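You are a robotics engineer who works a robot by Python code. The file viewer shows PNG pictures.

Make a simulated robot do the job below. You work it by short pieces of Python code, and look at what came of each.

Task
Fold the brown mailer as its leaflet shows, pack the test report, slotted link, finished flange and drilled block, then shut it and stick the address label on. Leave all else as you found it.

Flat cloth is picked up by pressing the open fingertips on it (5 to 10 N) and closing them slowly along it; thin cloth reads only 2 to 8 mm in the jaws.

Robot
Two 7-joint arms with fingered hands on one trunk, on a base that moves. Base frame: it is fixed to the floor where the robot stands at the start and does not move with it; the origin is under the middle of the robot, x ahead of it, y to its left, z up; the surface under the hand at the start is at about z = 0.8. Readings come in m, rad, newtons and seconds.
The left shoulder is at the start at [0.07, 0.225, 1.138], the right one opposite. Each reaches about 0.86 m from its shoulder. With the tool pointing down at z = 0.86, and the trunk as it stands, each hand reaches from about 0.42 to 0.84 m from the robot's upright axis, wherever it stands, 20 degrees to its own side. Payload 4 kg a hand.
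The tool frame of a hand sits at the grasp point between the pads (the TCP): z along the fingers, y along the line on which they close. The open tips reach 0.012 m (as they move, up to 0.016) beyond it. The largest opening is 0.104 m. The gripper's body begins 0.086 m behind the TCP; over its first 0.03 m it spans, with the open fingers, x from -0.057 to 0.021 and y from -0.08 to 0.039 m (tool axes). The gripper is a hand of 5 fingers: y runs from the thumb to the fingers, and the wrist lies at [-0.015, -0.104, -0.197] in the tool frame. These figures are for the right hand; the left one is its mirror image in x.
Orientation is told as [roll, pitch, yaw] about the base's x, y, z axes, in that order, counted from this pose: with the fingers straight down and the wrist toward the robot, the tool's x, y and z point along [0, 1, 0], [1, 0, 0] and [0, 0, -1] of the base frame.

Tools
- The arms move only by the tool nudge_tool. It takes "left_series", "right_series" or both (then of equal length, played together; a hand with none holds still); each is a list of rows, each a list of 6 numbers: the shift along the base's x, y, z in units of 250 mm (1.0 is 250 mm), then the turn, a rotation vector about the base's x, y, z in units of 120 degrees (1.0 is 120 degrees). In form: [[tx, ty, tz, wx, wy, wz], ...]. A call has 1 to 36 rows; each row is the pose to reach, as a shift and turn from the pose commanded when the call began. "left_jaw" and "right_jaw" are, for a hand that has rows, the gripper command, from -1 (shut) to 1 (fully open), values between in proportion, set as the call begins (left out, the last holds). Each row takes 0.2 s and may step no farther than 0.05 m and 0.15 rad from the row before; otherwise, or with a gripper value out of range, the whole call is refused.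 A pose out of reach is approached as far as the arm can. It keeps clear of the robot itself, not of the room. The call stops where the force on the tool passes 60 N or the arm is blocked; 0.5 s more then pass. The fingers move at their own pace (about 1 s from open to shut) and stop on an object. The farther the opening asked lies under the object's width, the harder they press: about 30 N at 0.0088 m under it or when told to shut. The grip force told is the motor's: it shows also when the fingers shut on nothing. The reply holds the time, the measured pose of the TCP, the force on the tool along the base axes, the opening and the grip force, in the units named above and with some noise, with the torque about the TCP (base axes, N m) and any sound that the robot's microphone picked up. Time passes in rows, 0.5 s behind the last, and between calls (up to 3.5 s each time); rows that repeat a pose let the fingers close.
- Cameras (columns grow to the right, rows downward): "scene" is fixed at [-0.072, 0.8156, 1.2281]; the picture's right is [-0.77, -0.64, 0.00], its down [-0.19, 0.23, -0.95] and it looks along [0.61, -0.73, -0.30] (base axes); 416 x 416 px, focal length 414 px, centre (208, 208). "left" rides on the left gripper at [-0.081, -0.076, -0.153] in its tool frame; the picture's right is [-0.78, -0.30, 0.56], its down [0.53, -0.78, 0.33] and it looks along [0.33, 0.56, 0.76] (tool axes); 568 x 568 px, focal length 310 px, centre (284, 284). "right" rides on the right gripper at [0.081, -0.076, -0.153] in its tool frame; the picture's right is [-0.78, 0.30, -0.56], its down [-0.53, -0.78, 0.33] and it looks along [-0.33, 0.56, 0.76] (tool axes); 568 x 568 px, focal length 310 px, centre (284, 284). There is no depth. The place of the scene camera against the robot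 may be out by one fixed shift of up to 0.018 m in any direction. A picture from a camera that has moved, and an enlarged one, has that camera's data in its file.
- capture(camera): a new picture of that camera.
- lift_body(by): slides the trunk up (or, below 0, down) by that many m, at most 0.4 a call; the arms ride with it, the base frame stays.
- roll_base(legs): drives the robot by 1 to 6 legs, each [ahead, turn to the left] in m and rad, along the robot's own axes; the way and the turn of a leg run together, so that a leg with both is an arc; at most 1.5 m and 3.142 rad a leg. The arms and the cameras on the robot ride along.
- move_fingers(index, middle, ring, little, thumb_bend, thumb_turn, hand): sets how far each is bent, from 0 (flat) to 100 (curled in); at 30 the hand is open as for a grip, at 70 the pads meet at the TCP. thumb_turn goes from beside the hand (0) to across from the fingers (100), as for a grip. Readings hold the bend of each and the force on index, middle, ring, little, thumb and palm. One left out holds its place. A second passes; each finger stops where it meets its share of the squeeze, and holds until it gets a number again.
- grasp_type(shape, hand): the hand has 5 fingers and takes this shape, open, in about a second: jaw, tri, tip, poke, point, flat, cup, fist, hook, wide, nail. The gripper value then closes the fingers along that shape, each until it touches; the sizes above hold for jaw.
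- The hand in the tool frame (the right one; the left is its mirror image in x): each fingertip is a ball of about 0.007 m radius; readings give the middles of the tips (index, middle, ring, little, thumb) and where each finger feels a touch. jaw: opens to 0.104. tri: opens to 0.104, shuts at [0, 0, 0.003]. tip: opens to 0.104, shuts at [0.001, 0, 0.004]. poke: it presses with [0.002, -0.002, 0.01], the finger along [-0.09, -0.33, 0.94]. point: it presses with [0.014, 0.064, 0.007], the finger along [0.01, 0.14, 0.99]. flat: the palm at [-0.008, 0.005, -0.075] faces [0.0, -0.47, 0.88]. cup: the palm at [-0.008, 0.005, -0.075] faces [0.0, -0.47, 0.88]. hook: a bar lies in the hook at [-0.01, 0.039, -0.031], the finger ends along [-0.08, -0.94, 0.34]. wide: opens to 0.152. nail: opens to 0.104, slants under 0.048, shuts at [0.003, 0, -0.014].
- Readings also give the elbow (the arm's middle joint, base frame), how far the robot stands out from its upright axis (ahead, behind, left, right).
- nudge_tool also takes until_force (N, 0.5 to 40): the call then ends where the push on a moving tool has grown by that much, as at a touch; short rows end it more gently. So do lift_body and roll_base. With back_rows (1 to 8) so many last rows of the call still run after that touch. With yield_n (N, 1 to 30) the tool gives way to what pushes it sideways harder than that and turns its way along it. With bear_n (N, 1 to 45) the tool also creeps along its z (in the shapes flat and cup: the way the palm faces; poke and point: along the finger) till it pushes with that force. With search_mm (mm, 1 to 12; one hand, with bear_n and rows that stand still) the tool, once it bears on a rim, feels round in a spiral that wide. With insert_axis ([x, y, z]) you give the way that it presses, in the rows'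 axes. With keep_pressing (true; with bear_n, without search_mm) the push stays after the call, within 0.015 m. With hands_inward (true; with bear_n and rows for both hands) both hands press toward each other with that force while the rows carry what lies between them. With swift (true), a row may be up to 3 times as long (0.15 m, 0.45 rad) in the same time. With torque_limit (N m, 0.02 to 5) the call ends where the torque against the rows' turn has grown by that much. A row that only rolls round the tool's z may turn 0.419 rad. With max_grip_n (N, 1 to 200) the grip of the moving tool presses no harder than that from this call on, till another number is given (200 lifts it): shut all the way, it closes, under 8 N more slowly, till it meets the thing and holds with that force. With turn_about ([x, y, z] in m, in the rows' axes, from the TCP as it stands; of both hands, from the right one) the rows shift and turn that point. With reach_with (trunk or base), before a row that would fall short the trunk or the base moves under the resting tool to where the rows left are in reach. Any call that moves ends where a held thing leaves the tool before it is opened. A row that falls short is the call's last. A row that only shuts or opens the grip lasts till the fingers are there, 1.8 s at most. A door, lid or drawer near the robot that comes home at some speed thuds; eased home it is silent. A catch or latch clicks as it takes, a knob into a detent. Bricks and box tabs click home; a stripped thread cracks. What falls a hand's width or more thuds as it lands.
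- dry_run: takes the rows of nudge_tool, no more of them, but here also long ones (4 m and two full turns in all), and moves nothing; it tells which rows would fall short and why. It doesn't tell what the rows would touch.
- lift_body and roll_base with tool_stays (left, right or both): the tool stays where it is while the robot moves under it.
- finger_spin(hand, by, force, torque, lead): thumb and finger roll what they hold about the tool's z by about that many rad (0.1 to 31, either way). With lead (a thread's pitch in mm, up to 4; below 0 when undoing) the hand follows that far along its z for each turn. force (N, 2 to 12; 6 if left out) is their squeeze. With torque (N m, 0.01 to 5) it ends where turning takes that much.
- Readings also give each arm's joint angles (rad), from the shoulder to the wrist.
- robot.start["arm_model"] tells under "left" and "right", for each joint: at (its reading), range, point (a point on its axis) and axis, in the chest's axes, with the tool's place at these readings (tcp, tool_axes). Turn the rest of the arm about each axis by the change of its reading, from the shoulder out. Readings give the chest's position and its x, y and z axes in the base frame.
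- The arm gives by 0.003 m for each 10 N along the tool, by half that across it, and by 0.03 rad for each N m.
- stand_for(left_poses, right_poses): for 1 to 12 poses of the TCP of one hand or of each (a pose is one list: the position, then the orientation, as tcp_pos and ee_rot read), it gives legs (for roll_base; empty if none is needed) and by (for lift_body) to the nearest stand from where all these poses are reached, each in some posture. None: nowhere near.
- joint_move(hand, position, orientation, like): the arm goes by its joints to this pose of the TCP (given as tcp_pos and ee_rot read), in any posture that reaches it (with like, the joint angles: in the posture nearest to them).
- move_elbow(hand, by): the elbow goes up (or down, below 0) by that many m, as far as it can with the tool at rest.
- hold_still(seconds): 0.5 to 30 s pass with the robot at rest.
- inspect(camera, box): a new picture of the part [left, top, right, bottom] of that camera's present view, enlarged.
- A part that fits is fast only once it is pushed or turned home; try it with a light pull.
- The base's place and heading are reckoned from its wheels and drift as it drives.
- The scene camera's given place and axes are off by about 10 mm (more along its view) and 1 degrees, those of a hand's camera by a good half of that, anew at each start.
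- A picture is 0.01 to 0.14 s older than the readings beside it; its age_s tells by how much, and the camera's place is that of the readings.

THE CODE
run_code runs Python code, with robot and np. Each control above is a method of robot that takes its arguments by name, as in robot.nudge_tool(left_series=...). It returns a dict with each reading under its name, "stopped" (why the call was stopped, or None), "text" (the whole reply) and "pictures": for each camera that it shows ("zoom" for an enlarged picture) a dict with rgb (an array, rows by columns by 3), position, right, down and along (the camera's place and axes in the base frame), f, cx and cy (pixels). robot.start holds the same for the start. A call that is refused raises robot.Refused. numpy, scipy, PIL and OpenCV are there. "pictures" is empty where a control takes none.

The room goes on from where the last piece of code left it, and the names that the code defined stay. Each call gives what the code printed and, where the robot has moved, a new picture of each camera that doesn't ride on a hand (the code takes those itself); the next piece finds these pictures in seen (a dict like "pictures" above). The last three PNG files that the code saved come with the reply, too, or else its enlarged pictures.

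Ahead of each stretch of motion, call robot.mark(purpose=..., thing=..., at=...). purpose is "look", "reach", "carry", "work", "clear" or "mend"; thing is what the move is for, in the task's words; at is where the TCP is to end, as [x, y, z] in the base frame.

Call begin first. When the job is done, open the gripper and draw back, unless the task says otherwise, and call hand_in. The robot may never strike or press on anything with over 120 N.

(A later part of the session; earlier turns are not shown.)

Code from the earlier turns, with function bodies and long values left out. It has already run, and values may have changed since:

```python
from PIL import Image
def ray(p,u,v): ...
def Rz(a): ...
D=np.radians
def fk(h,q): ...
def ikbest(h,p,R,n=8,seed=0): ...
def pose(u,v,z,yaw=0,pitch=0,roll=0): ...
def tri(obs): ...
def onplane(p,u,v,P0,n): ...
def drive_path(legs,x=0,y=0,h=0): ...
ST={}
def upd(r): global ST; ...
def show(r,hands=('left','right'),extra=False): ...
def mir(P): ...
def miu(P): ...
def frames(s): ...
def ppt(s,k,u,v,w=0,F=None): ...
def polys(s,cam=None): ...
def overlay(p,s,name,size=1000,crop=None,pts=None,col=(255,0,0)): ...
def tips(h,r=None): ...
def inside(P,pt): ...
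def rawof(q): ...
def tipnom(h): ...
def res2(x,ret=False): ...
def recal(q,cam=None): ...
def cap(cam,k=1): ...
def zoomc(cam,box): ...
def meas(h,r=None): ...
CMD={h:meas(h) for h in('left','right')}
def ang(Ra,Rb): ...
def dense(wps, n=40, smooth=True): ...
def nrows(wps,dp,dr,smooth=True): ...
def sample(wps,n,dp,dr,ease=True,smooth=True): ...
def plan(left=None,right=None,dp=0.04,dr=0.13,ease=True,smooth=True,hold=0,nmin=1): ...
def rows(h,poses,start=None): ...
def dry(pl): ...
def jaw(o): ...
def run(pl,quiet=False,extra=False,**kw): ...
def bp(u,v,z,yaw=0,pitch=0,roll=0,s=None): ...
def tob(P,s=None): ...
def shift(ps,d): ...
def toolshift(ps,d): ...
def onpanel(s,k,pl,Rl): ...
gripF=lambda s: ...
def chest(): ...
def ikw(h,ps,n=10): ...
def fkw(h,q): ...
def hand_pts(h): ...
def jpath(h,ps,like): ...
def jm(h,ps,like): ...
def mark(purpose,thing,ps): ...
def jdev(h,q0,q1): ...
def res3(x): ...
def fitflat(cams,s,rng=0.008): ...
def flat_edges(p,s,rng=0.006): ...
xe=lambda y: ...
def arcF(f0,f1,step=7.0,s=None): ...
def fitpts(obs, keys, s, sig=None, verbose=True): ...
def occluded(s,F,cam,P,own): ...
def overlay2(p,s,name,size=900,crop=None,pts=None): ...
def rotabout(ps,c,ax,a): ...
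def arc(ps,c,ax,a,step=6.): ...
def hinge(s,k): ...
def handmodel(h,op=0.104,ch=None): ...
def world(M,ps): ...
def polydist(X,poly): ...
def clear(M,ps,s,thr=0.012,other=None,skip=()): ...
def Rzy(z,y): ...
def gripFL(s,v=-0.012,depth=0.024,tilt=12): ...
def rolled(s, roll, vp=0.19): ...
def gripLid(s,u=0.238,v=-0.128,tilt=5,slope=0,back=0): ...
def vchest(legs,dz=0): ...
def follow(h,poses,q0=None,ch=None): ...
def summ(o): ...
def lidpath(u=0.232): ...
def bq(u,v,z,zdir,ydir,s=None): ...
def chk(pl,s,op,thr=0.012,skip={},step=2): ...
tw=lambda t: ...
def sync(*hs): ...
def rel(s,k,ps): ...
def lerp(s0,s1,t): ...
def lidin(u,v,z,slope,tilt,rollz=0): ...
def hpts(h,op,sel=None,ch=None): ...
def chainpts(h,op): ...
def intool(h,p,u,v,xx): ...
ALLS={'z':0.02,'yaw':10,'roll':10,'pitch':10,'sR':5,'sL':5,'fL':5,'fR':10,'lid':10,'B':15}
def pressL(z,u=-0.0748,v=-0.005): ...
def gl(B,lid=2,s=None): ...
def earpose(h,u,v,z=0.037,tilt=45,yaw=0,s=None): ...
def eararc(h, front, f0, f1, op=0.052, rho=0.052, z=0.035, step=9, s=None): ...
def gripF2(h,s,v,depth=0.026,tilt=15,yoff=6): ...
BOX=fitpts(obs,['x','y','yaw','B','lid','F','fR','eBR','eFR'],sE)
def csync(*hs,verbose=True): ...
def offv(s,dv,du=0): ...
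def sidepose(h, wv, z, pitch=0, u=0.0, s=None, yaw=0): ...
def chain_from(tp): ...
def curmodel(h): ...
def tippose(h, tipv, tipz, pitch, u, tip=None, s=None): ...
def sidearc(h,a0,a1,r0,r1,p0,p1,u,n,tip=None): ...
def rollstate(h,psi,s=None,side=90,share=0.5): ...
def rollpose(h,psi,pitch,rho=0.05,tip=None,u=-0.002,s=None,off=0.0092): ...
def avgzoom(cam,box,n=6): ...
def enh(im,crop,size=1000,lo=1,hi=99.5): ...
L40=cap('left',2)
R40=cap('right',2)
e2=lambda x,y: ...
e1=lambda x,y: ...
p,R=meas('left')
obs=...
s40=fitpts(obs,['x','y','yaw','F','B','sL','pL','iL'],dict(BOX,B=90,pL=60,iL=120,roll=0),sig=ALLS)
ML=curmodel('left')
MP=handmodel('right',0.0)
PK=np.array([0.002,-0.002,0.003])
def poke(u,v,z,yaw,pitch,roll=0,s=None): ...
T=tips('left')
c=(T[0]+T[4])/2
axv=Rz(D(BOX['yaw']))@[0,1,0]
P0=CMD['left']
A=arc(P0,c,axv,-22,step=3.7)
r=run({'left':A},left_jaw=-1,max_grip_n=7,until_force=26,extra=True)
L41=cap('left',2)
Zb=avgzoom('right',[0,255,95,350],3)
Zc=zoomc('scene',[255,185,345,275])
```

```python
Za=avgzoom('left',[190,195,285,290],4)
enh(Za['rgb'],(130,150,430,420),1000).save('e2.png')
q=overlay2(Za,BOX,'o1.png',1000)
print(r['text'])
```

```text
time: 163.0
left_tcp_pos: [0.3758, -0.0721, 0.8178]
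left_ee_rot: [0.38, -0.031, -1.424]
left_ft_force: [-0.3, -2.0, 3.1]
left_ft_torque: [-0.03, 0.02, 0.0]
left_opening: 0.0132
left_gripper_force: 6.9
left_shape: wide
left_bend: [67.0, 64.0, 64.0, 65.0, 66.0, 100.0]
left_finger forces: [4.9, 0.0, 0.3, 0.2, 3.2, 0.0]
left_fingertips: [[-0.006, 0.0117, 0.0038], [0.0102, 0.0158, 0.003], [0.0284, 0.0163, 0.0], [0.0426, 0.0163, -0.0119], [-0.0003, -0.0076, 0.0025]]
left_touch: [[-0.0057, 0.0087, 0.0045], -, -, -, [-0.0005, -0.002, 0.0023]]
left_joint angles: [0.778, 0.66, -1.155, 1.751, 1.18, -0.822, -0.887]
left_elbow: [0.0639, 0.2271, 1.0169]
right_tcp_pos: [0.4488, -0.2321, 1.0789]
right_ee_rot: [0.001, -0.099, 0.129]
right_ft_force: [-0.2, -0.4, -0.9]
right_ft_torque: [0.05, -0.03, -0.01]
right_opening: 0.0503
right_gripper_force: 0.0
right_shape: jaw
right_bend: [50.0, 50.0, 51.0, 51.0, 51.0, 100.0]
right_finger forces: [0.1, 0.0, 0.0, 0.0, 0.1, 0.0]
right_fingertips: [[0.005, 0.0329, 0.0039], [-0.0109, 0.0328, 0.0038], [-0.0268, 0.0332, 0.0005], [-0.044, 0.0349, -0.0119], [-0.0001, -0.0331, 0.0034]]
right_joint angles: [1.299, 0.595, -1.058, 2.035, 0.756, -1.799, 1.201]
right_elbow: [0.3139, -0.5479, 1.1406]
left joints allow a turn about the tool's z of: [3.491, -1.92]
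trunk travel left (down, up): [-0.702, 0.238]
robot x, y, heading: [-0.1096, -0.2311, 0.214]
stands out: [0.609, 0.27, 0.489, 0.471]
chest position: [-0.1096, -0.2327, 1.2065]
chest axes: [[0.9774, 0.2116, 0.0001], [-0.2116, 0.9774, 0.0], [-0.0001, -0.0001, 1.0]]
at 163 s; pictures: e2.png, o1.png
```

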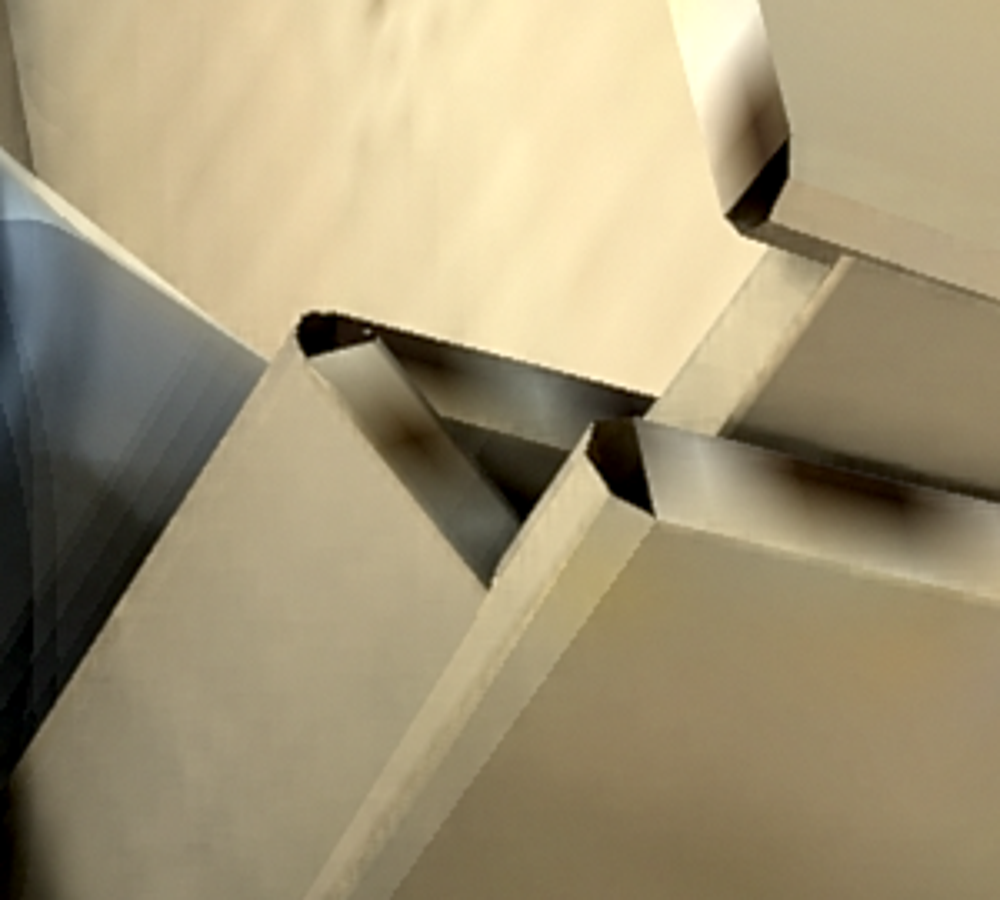

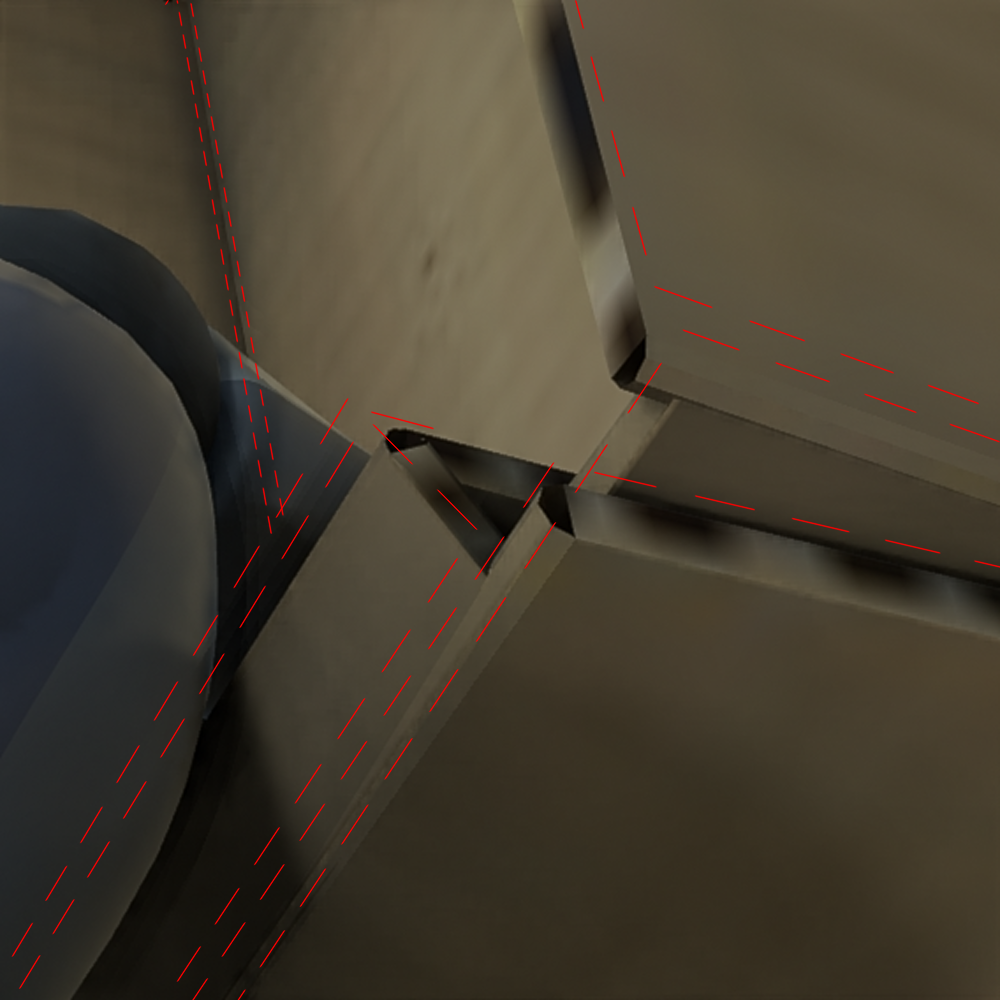

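```python
e2=lambda x,y:(130+x*0.3,150+y*0.3)
Rb=Rz(D(BOX['yaw'])); 
def onu(p,uv,u):
    d=ray(p,*uv)@Rb; o=tob(p['position']); return o+d*(u-o[0])/d[0]
for nm,pt,u in [('strip top in',(310,360),-0.0758),('strip top out',(490,590),-0.0758),('apex',(305,325),-0.0758),('iL a',(340,315),-0.0758),('iL b',(655,398),-0.0758),('sL out top',(655,517),-0.0801),('sL in top',(638,420),-0.0801),('sL out low',(1000,603),-0.0801)]:
    print(nm,onu(Za,e2(*pt),u).round(4))
Ze=zoomc('left',[170,215,265,310]); Image.fromarray(Ze['rgb']).resize((900,900),Image.BICUBIC).save('e2.png')
R41=cap('right',2); Image.fromarray(R41['rgb']).save('R41.png')
Zc=zoomc('scene',[275,190,335,250]); Image.fromarray(Zc['rgb']).resize((900,900),Image.BICUBIC).save('Zc.png')
```

```text
strip top in [-0.0758  0.1205  0.0841]
strip top out [-0.0758  0.1256  0.0812]
apex [-0.0758  0.1196  0.0841]
iL a [-0.0758  0.119   0.0832]
iL b [-0.0758  0.1193  0.0764]
sL out top [-0.0801  0.1273  0.0803]
sL in top [-0.0801  0.1248  0.0801]
sL out low [-0.0801  0.1275  0.0729]
at 163 s; pictures: e2.png, R41.png, Zc.png
```

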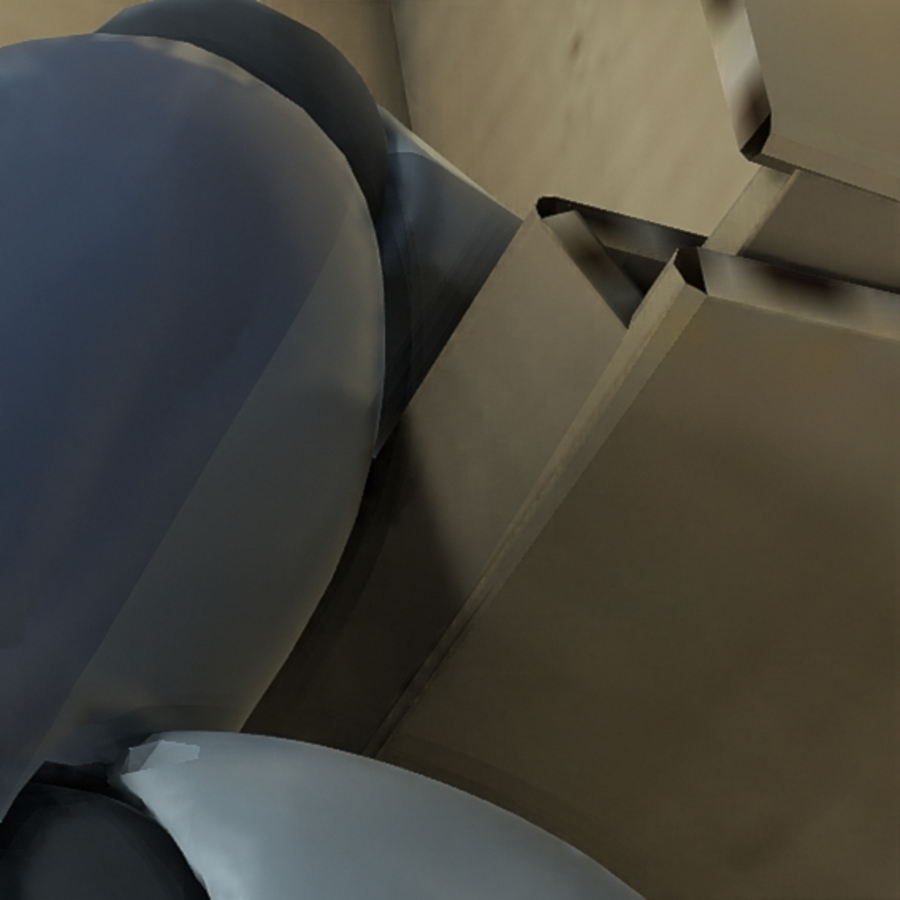

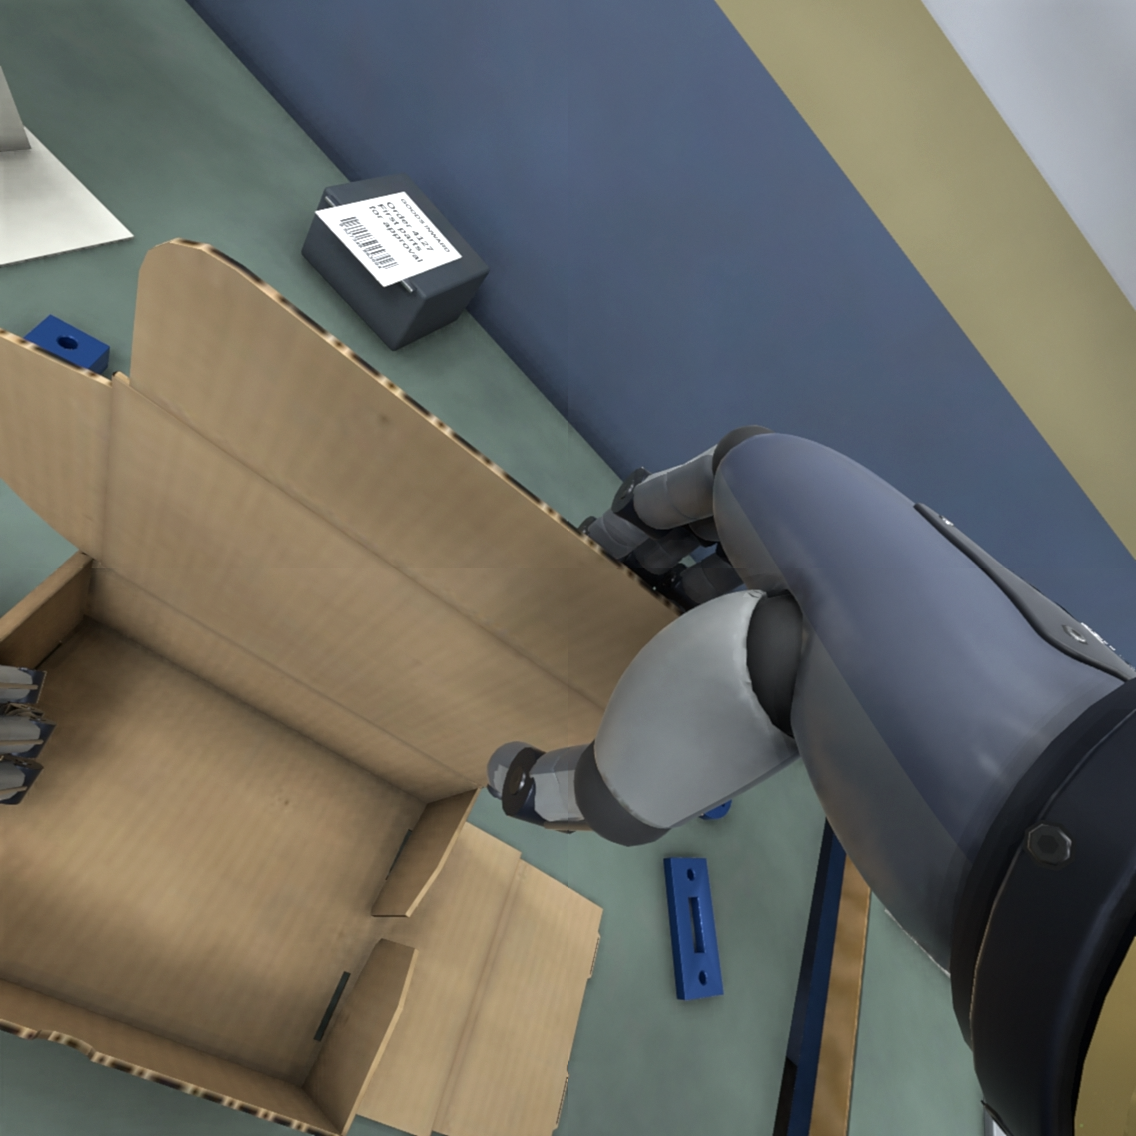

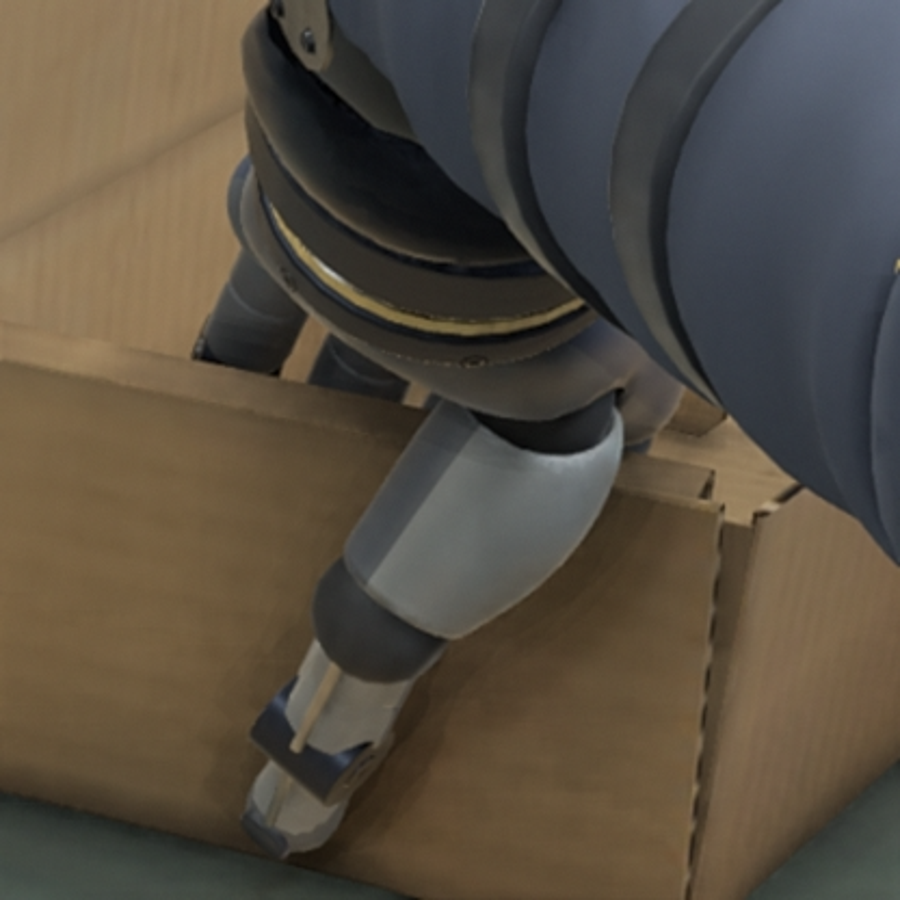

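```python
T=tips('left'); c=T[0]+[0,0,0.0]
A=arc(CMD['left'],c,axv,-11,step=2.3)
r=run({'left':A},until_force=24,extra=True)
print(tob(tips('left')).round(4))
L42=cap('left',2); Image.fromarray(L42['rgb']).save('L42.png')
Zb=avgzoom('right',[0,255,95,350],3); enh(Zb['rgb'],(60,60,460,500),800).save('e1.png')
Zc=zoomc('scene',[275,190,335,250]); Image.fromarray(Zc['rgb']).resize((900,900),Image.BICUBIC).save('Zc.png')
```

```text
err left [ 0.6 -0.5  2.6] 0.6
t 164.4 stopped: None
  left p [ 0.3757 -0.0719  0.8189] rpy [ 32.1  -1.9 -81.7] F [1.4, -0.4, 6.6] T [-0.05, 0.48, 0.05] op 0.0105 g 7.0 ff [4.3, 0.0, 0.0, 0.1, 4.5, 5.4]
    q [0.691, 0.702, -1.143, 1.848, 0.948, -0.696, -0.836] elbow [0.0406, 0.2317, 1.008] bend [67.0, 64.0, 64.0, 65.0, 67.0, 100.0] 
    tips [[-0.0059, 0.0108, 0.0025], [0.0109, 0.0142, 0.0036], [0.0284, 0.0163, 0.0], [0.0426, 0.0163, -0.0119], [-0.0003, -0.0076, 0.0025]]
   left_touch : [[-0.0054, 0.007, 0.0042], None, None, None, [-0.0003, -0.0011, 0.0027]]
   left joints allow a turn about the tool's z of : [3.84, -1.396]
  >> ["left joints allow a turn about the tool's z of: [3.84, -1.396]"]
[[-0.0189  0.1141  0.0141]
 [-0.004   0.1117  0.0222]
 [ 0.009   0.1107  0.0346]
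 [ 0.0146  0.1116  0.0523]
 [-0.0152  0.1328  0.0165]]
at 164 s; pictures: scene, L42.png, e1.png, Zc.png
```

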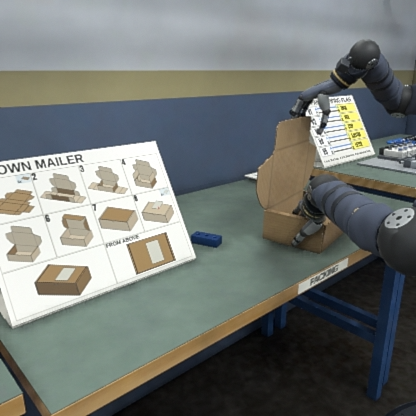

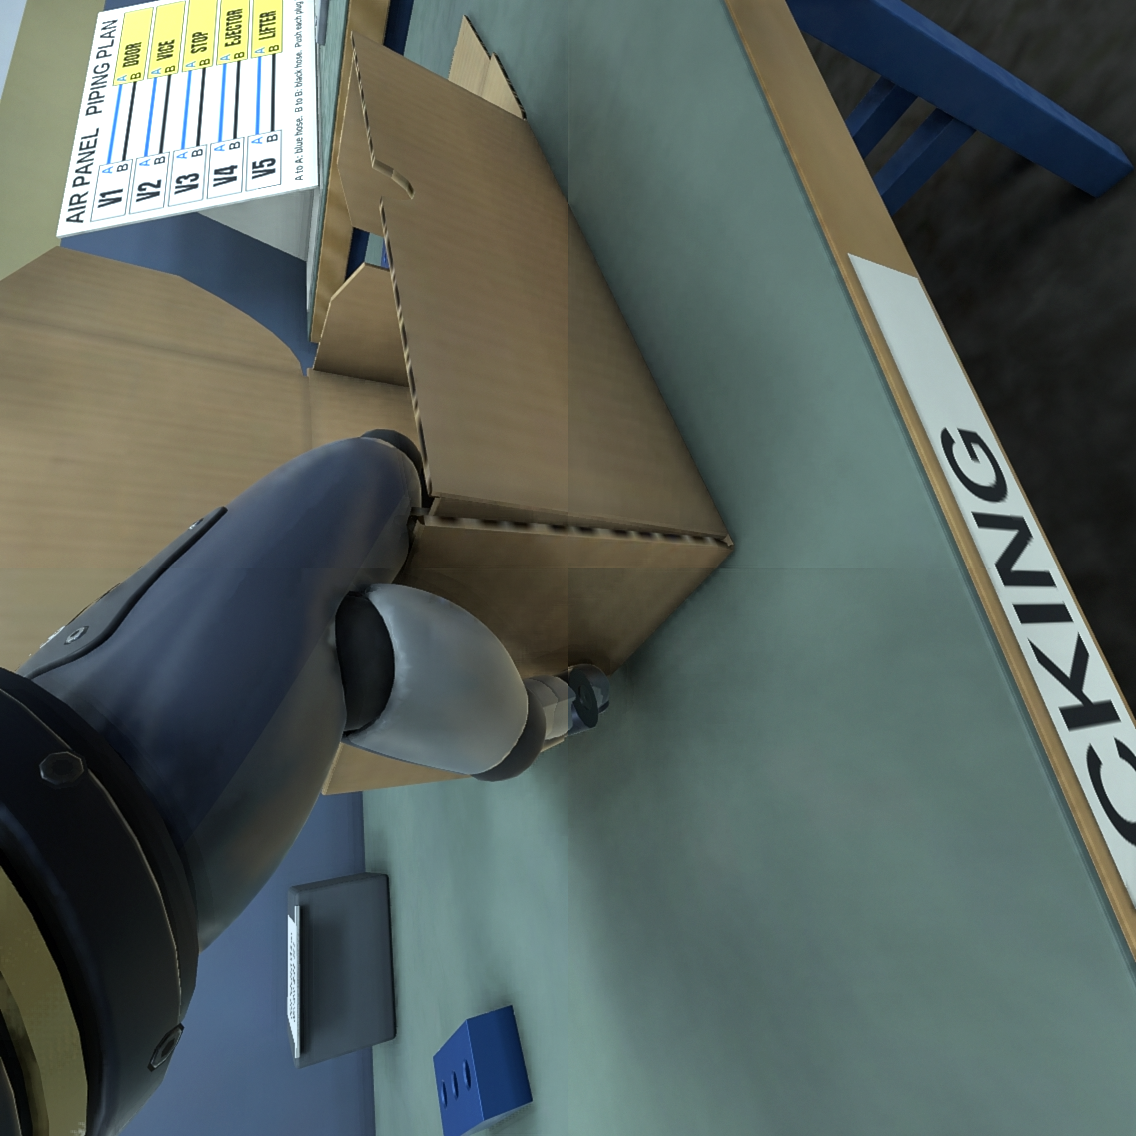

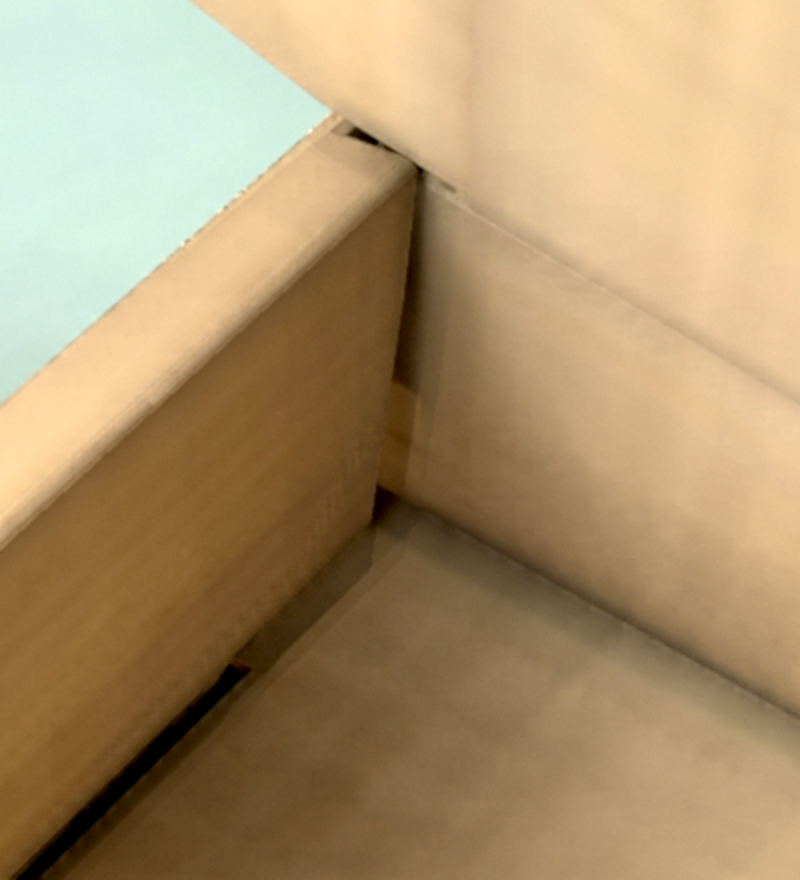

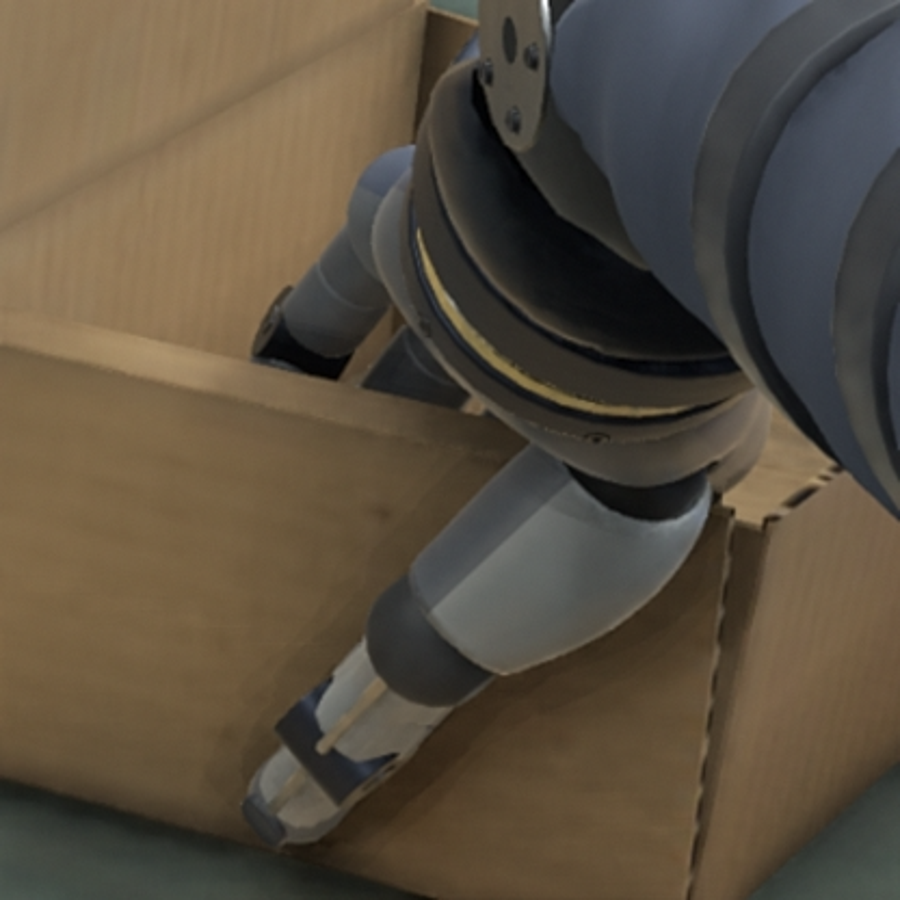

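```python
A=[shift(CMD['left'],[0,0,-0.002*i]) for i in range(1,6)]
r=run({'left':A},until_force=22,extra=True)
print(tob(tips('left')).round(4))
Za=avgzoom('left',[170,210,265,305],2); enh(Za['rgb'],(100,120,450,470),900).save('e2.png')
Zb=avgzoom('right',[0,255,95,350],3); enh(Zb['rgb'],(60,60,460,500),800).save('e1.png')
Zc=zoomc('scene',[275,190,335,250]); Image.fromarray(Zc['rgb']).resize((900,900),Image.BICUBIC).save('Zc.png')
```

```text
err left [ 0.2 -2.2 11.1] 1.1
t 165.8 stopped: None
  left p [ 0.3753 -0.0736  0.8174] rpy [ 31.6  -2.3 -81.7] F [0.5, -1.3, 20.1] T [-0.04, 1.05, 0.1] op 0.0115 g 7.6 ff [10.0, 0.0, 0.0, 0.0, 5.7, 13.1]
    q [0.693, 0.696, -1.147, 1.834, 0.963, -0.691, -0.845] elbow [0.0405, 0.2346, 1.0075] bend [68.0, 64.0, 64.0, 65.0, 67.0, 100.0] 
    tips [[-0.0059, 0.0108, 0.0025], [0.0109, 0.0142, 0.0036], [0.0285, 0.0151, 0.0004], [0.0426, 0.0163, -0.0119], [0.0002, -0.0088, 0.0022]]
   left_touch : [[-0.0069, 0.0091, 0.0076], None, None, None, [0.0002, -0.003, 0.0016]]
   left joints allow a turn about the tool's z of : [3.84, -1.396]
  >> ["left joints allow a turn about the tool's z of: [3.84, -1.396]"]
[[-0.0195  0.1124  0.0127]
 [-0.0045  0.1101  0.0207]
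 [ 0.0088  0.1104  0.0327]
 [ 0.0144  0.1102  0.0506]
 [-0.0155  0.1324  0.0154]]
at 166 s; pictures: scene, e2.png, e1.png, Zc.png
```

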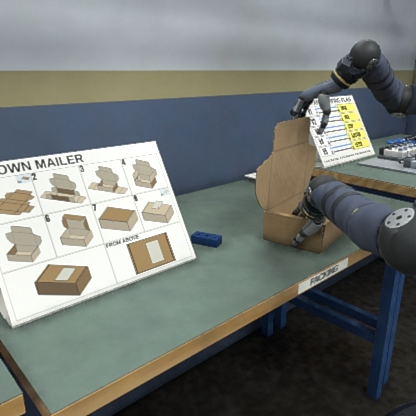

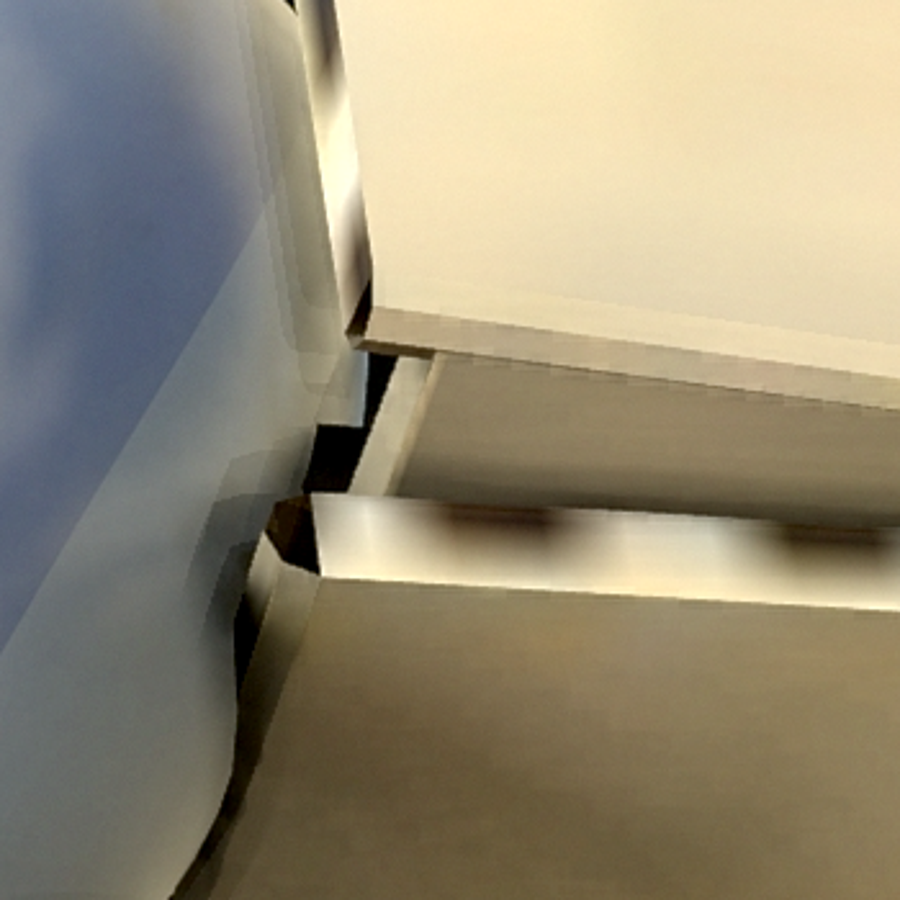

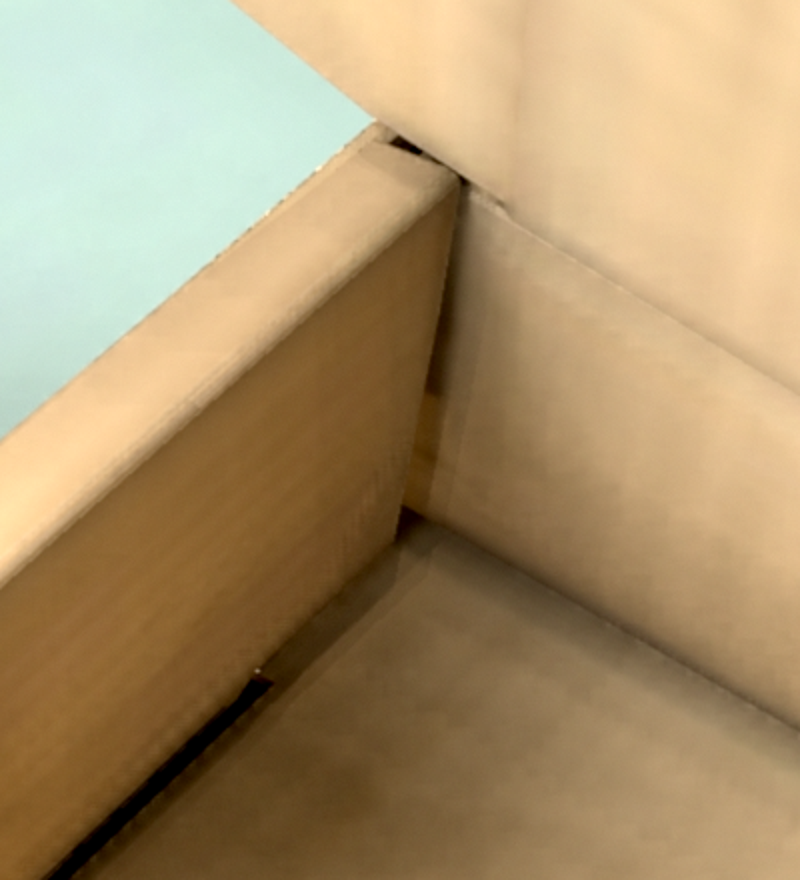

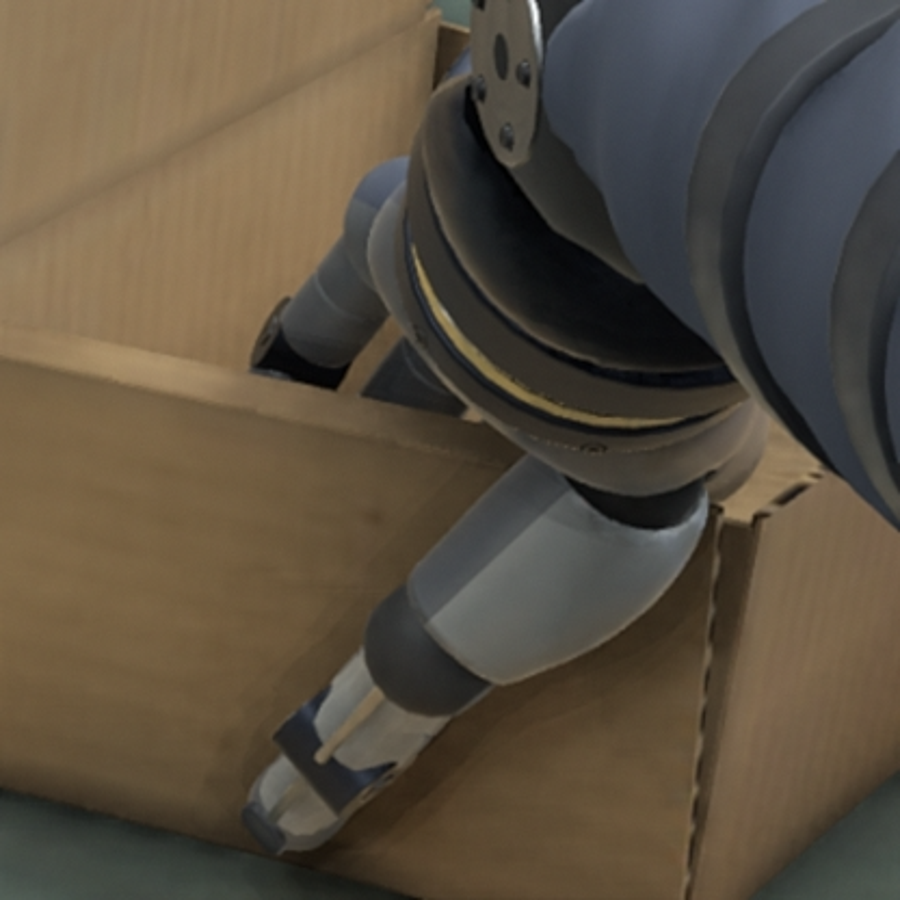

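```python
Zb=avgzoom('right',[0,295,60,355],8); enh(Zb['rgb'],(0,0,568,568),1000,0.2,99).save('e1.png')
Zd=avgzoom('right',[140,470,200,530],4); enh(Zd['rgb'],(0,0,568,568),1000,0.2,99).save('e2.png')
Zc=avgzoom('scene',[255,195,315,255],4); enh(Zc['rgb'],(0,0,416,416),1000,0.2,99).save('e3.png')
```

```text
at 166 s; pictures: e1.png, e2.png, e3.png
```

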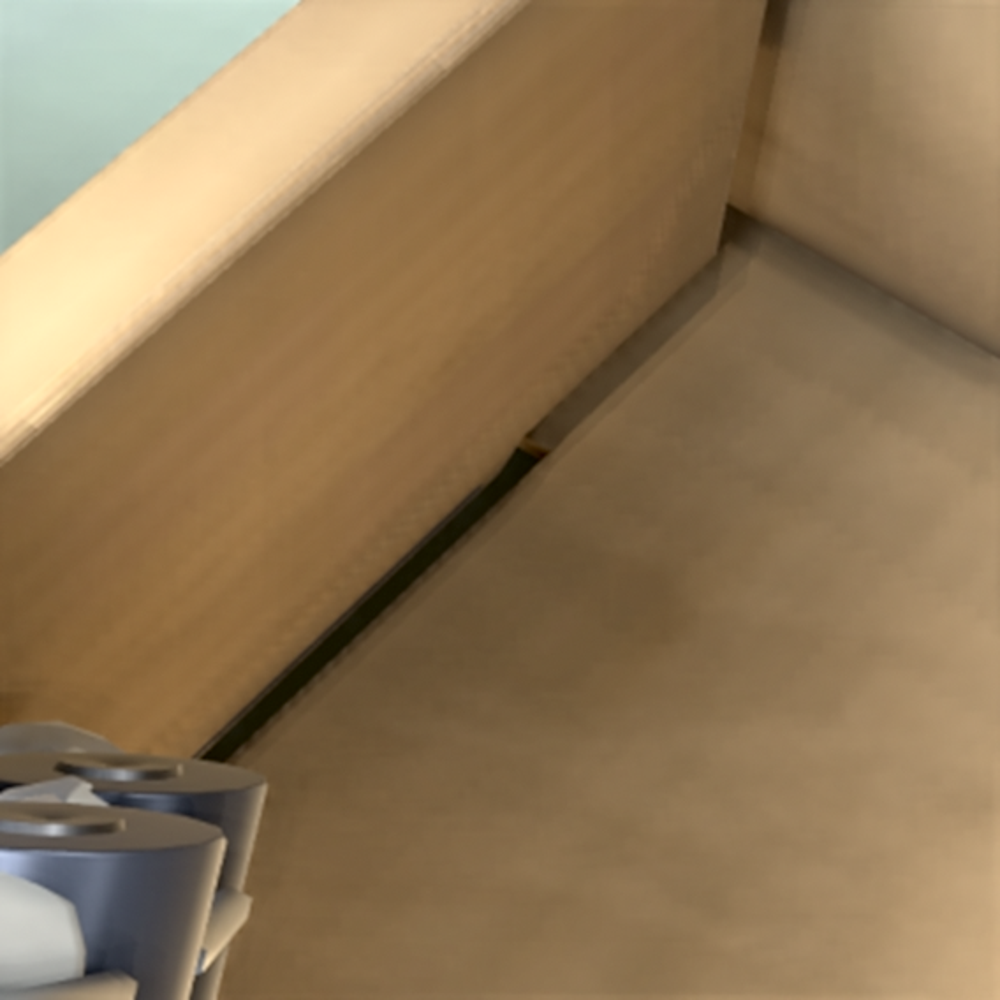

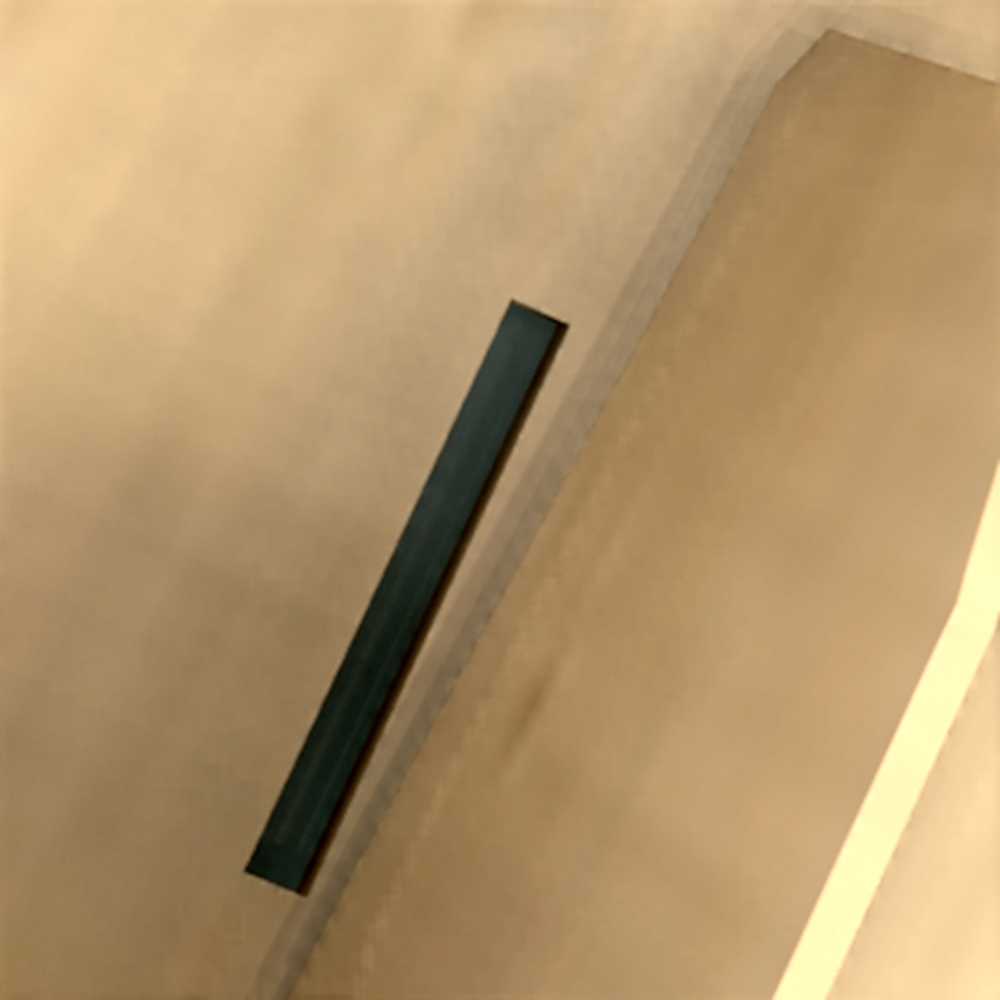

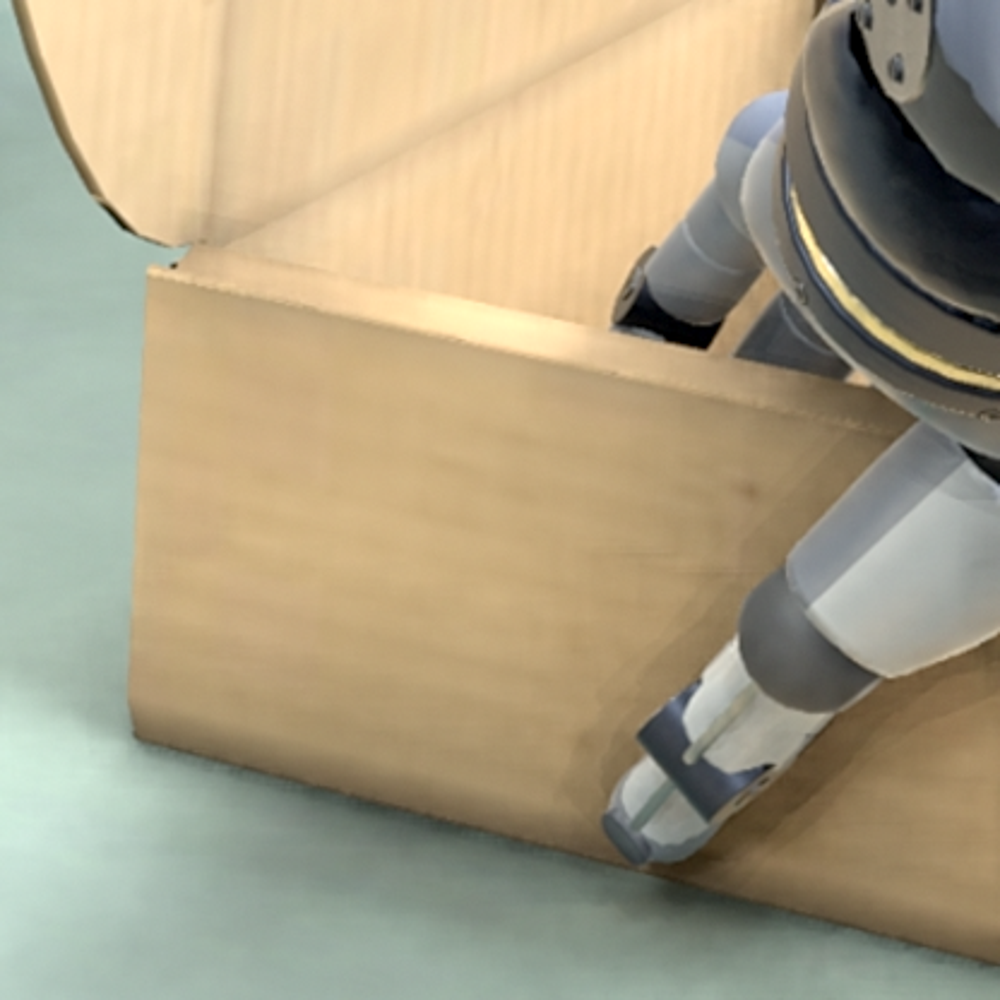

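```python
T=tips('left'); c=T[0]
A=[shift(rotabout(CMD['left'],c,axv,-0.5*i),[0,0,-0.002*i]) for i in range(1,6)]
r=run({'left':A},until_force=24,extra=True)
print(tob(tips('left')).round(4))
Zb=avgzoom('right',[0,295,60,355],4); enh(Zb['rgb'],(0,0,568,568),1000,0.2,99).save('e1.png')
Zc=avgzoom('scene',[255,195,315,255],2); enh(Zc['rgb'],(0,0,416,416),1000,0.2,99).save('e3.png')
```

```text
resync left 0.0186 0.032
t 167.3 stopped: None
  left p [ 0.3757 -0.0759  0.8145] rpy [ 33.5  -2.8 -81.4] F [-0.5, -0.1, 35.9] T [-0.16, 1.63, 0.14] op 0.0123 g 7.1 ff [19.6, 0.1, 0.0, 0.0, 7.9, 18.0]
    q [0.672, 0.695, -1.14, 1.838, 0.923, -0.661, -0.836] elbow [0.035, 0.23, 1.0047] bend [70.0, 64.0, 64.0, 65.0, 67.0, 100.0] 
    tips [[-0.0048, 0.0094, 0.0027], [0.0109, 0.0142, 0.0036], [0.0285, 0.0151, 0.0004], [0.0426, 0.0163, -0.0119], [0.001, -0.0089, 0.0012]]
   left_touch : [[-0.0082, 0.0072, 0.0095], None, None, None, [0.0012, -0.0049, 0.0021]]
   left joints allow a turn about the tool's z of : [3.84, -1.396]
   heard : click, click
  >> ["left joints allow a turn about the tool's z of: [3.84, -1.396]", 'heard: click, click']
[[-0.0182  0.1115  0.0102]
 [-0.0044  0.1079  0.0183]
 [ 0.0085  0.1083  0.0307]
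 [ 0.0135  0.1083  0.0488]
 [-0.0152  0.1302  0.0137]]
at 167 s; pictures: scene, e1.png, e3.png
```

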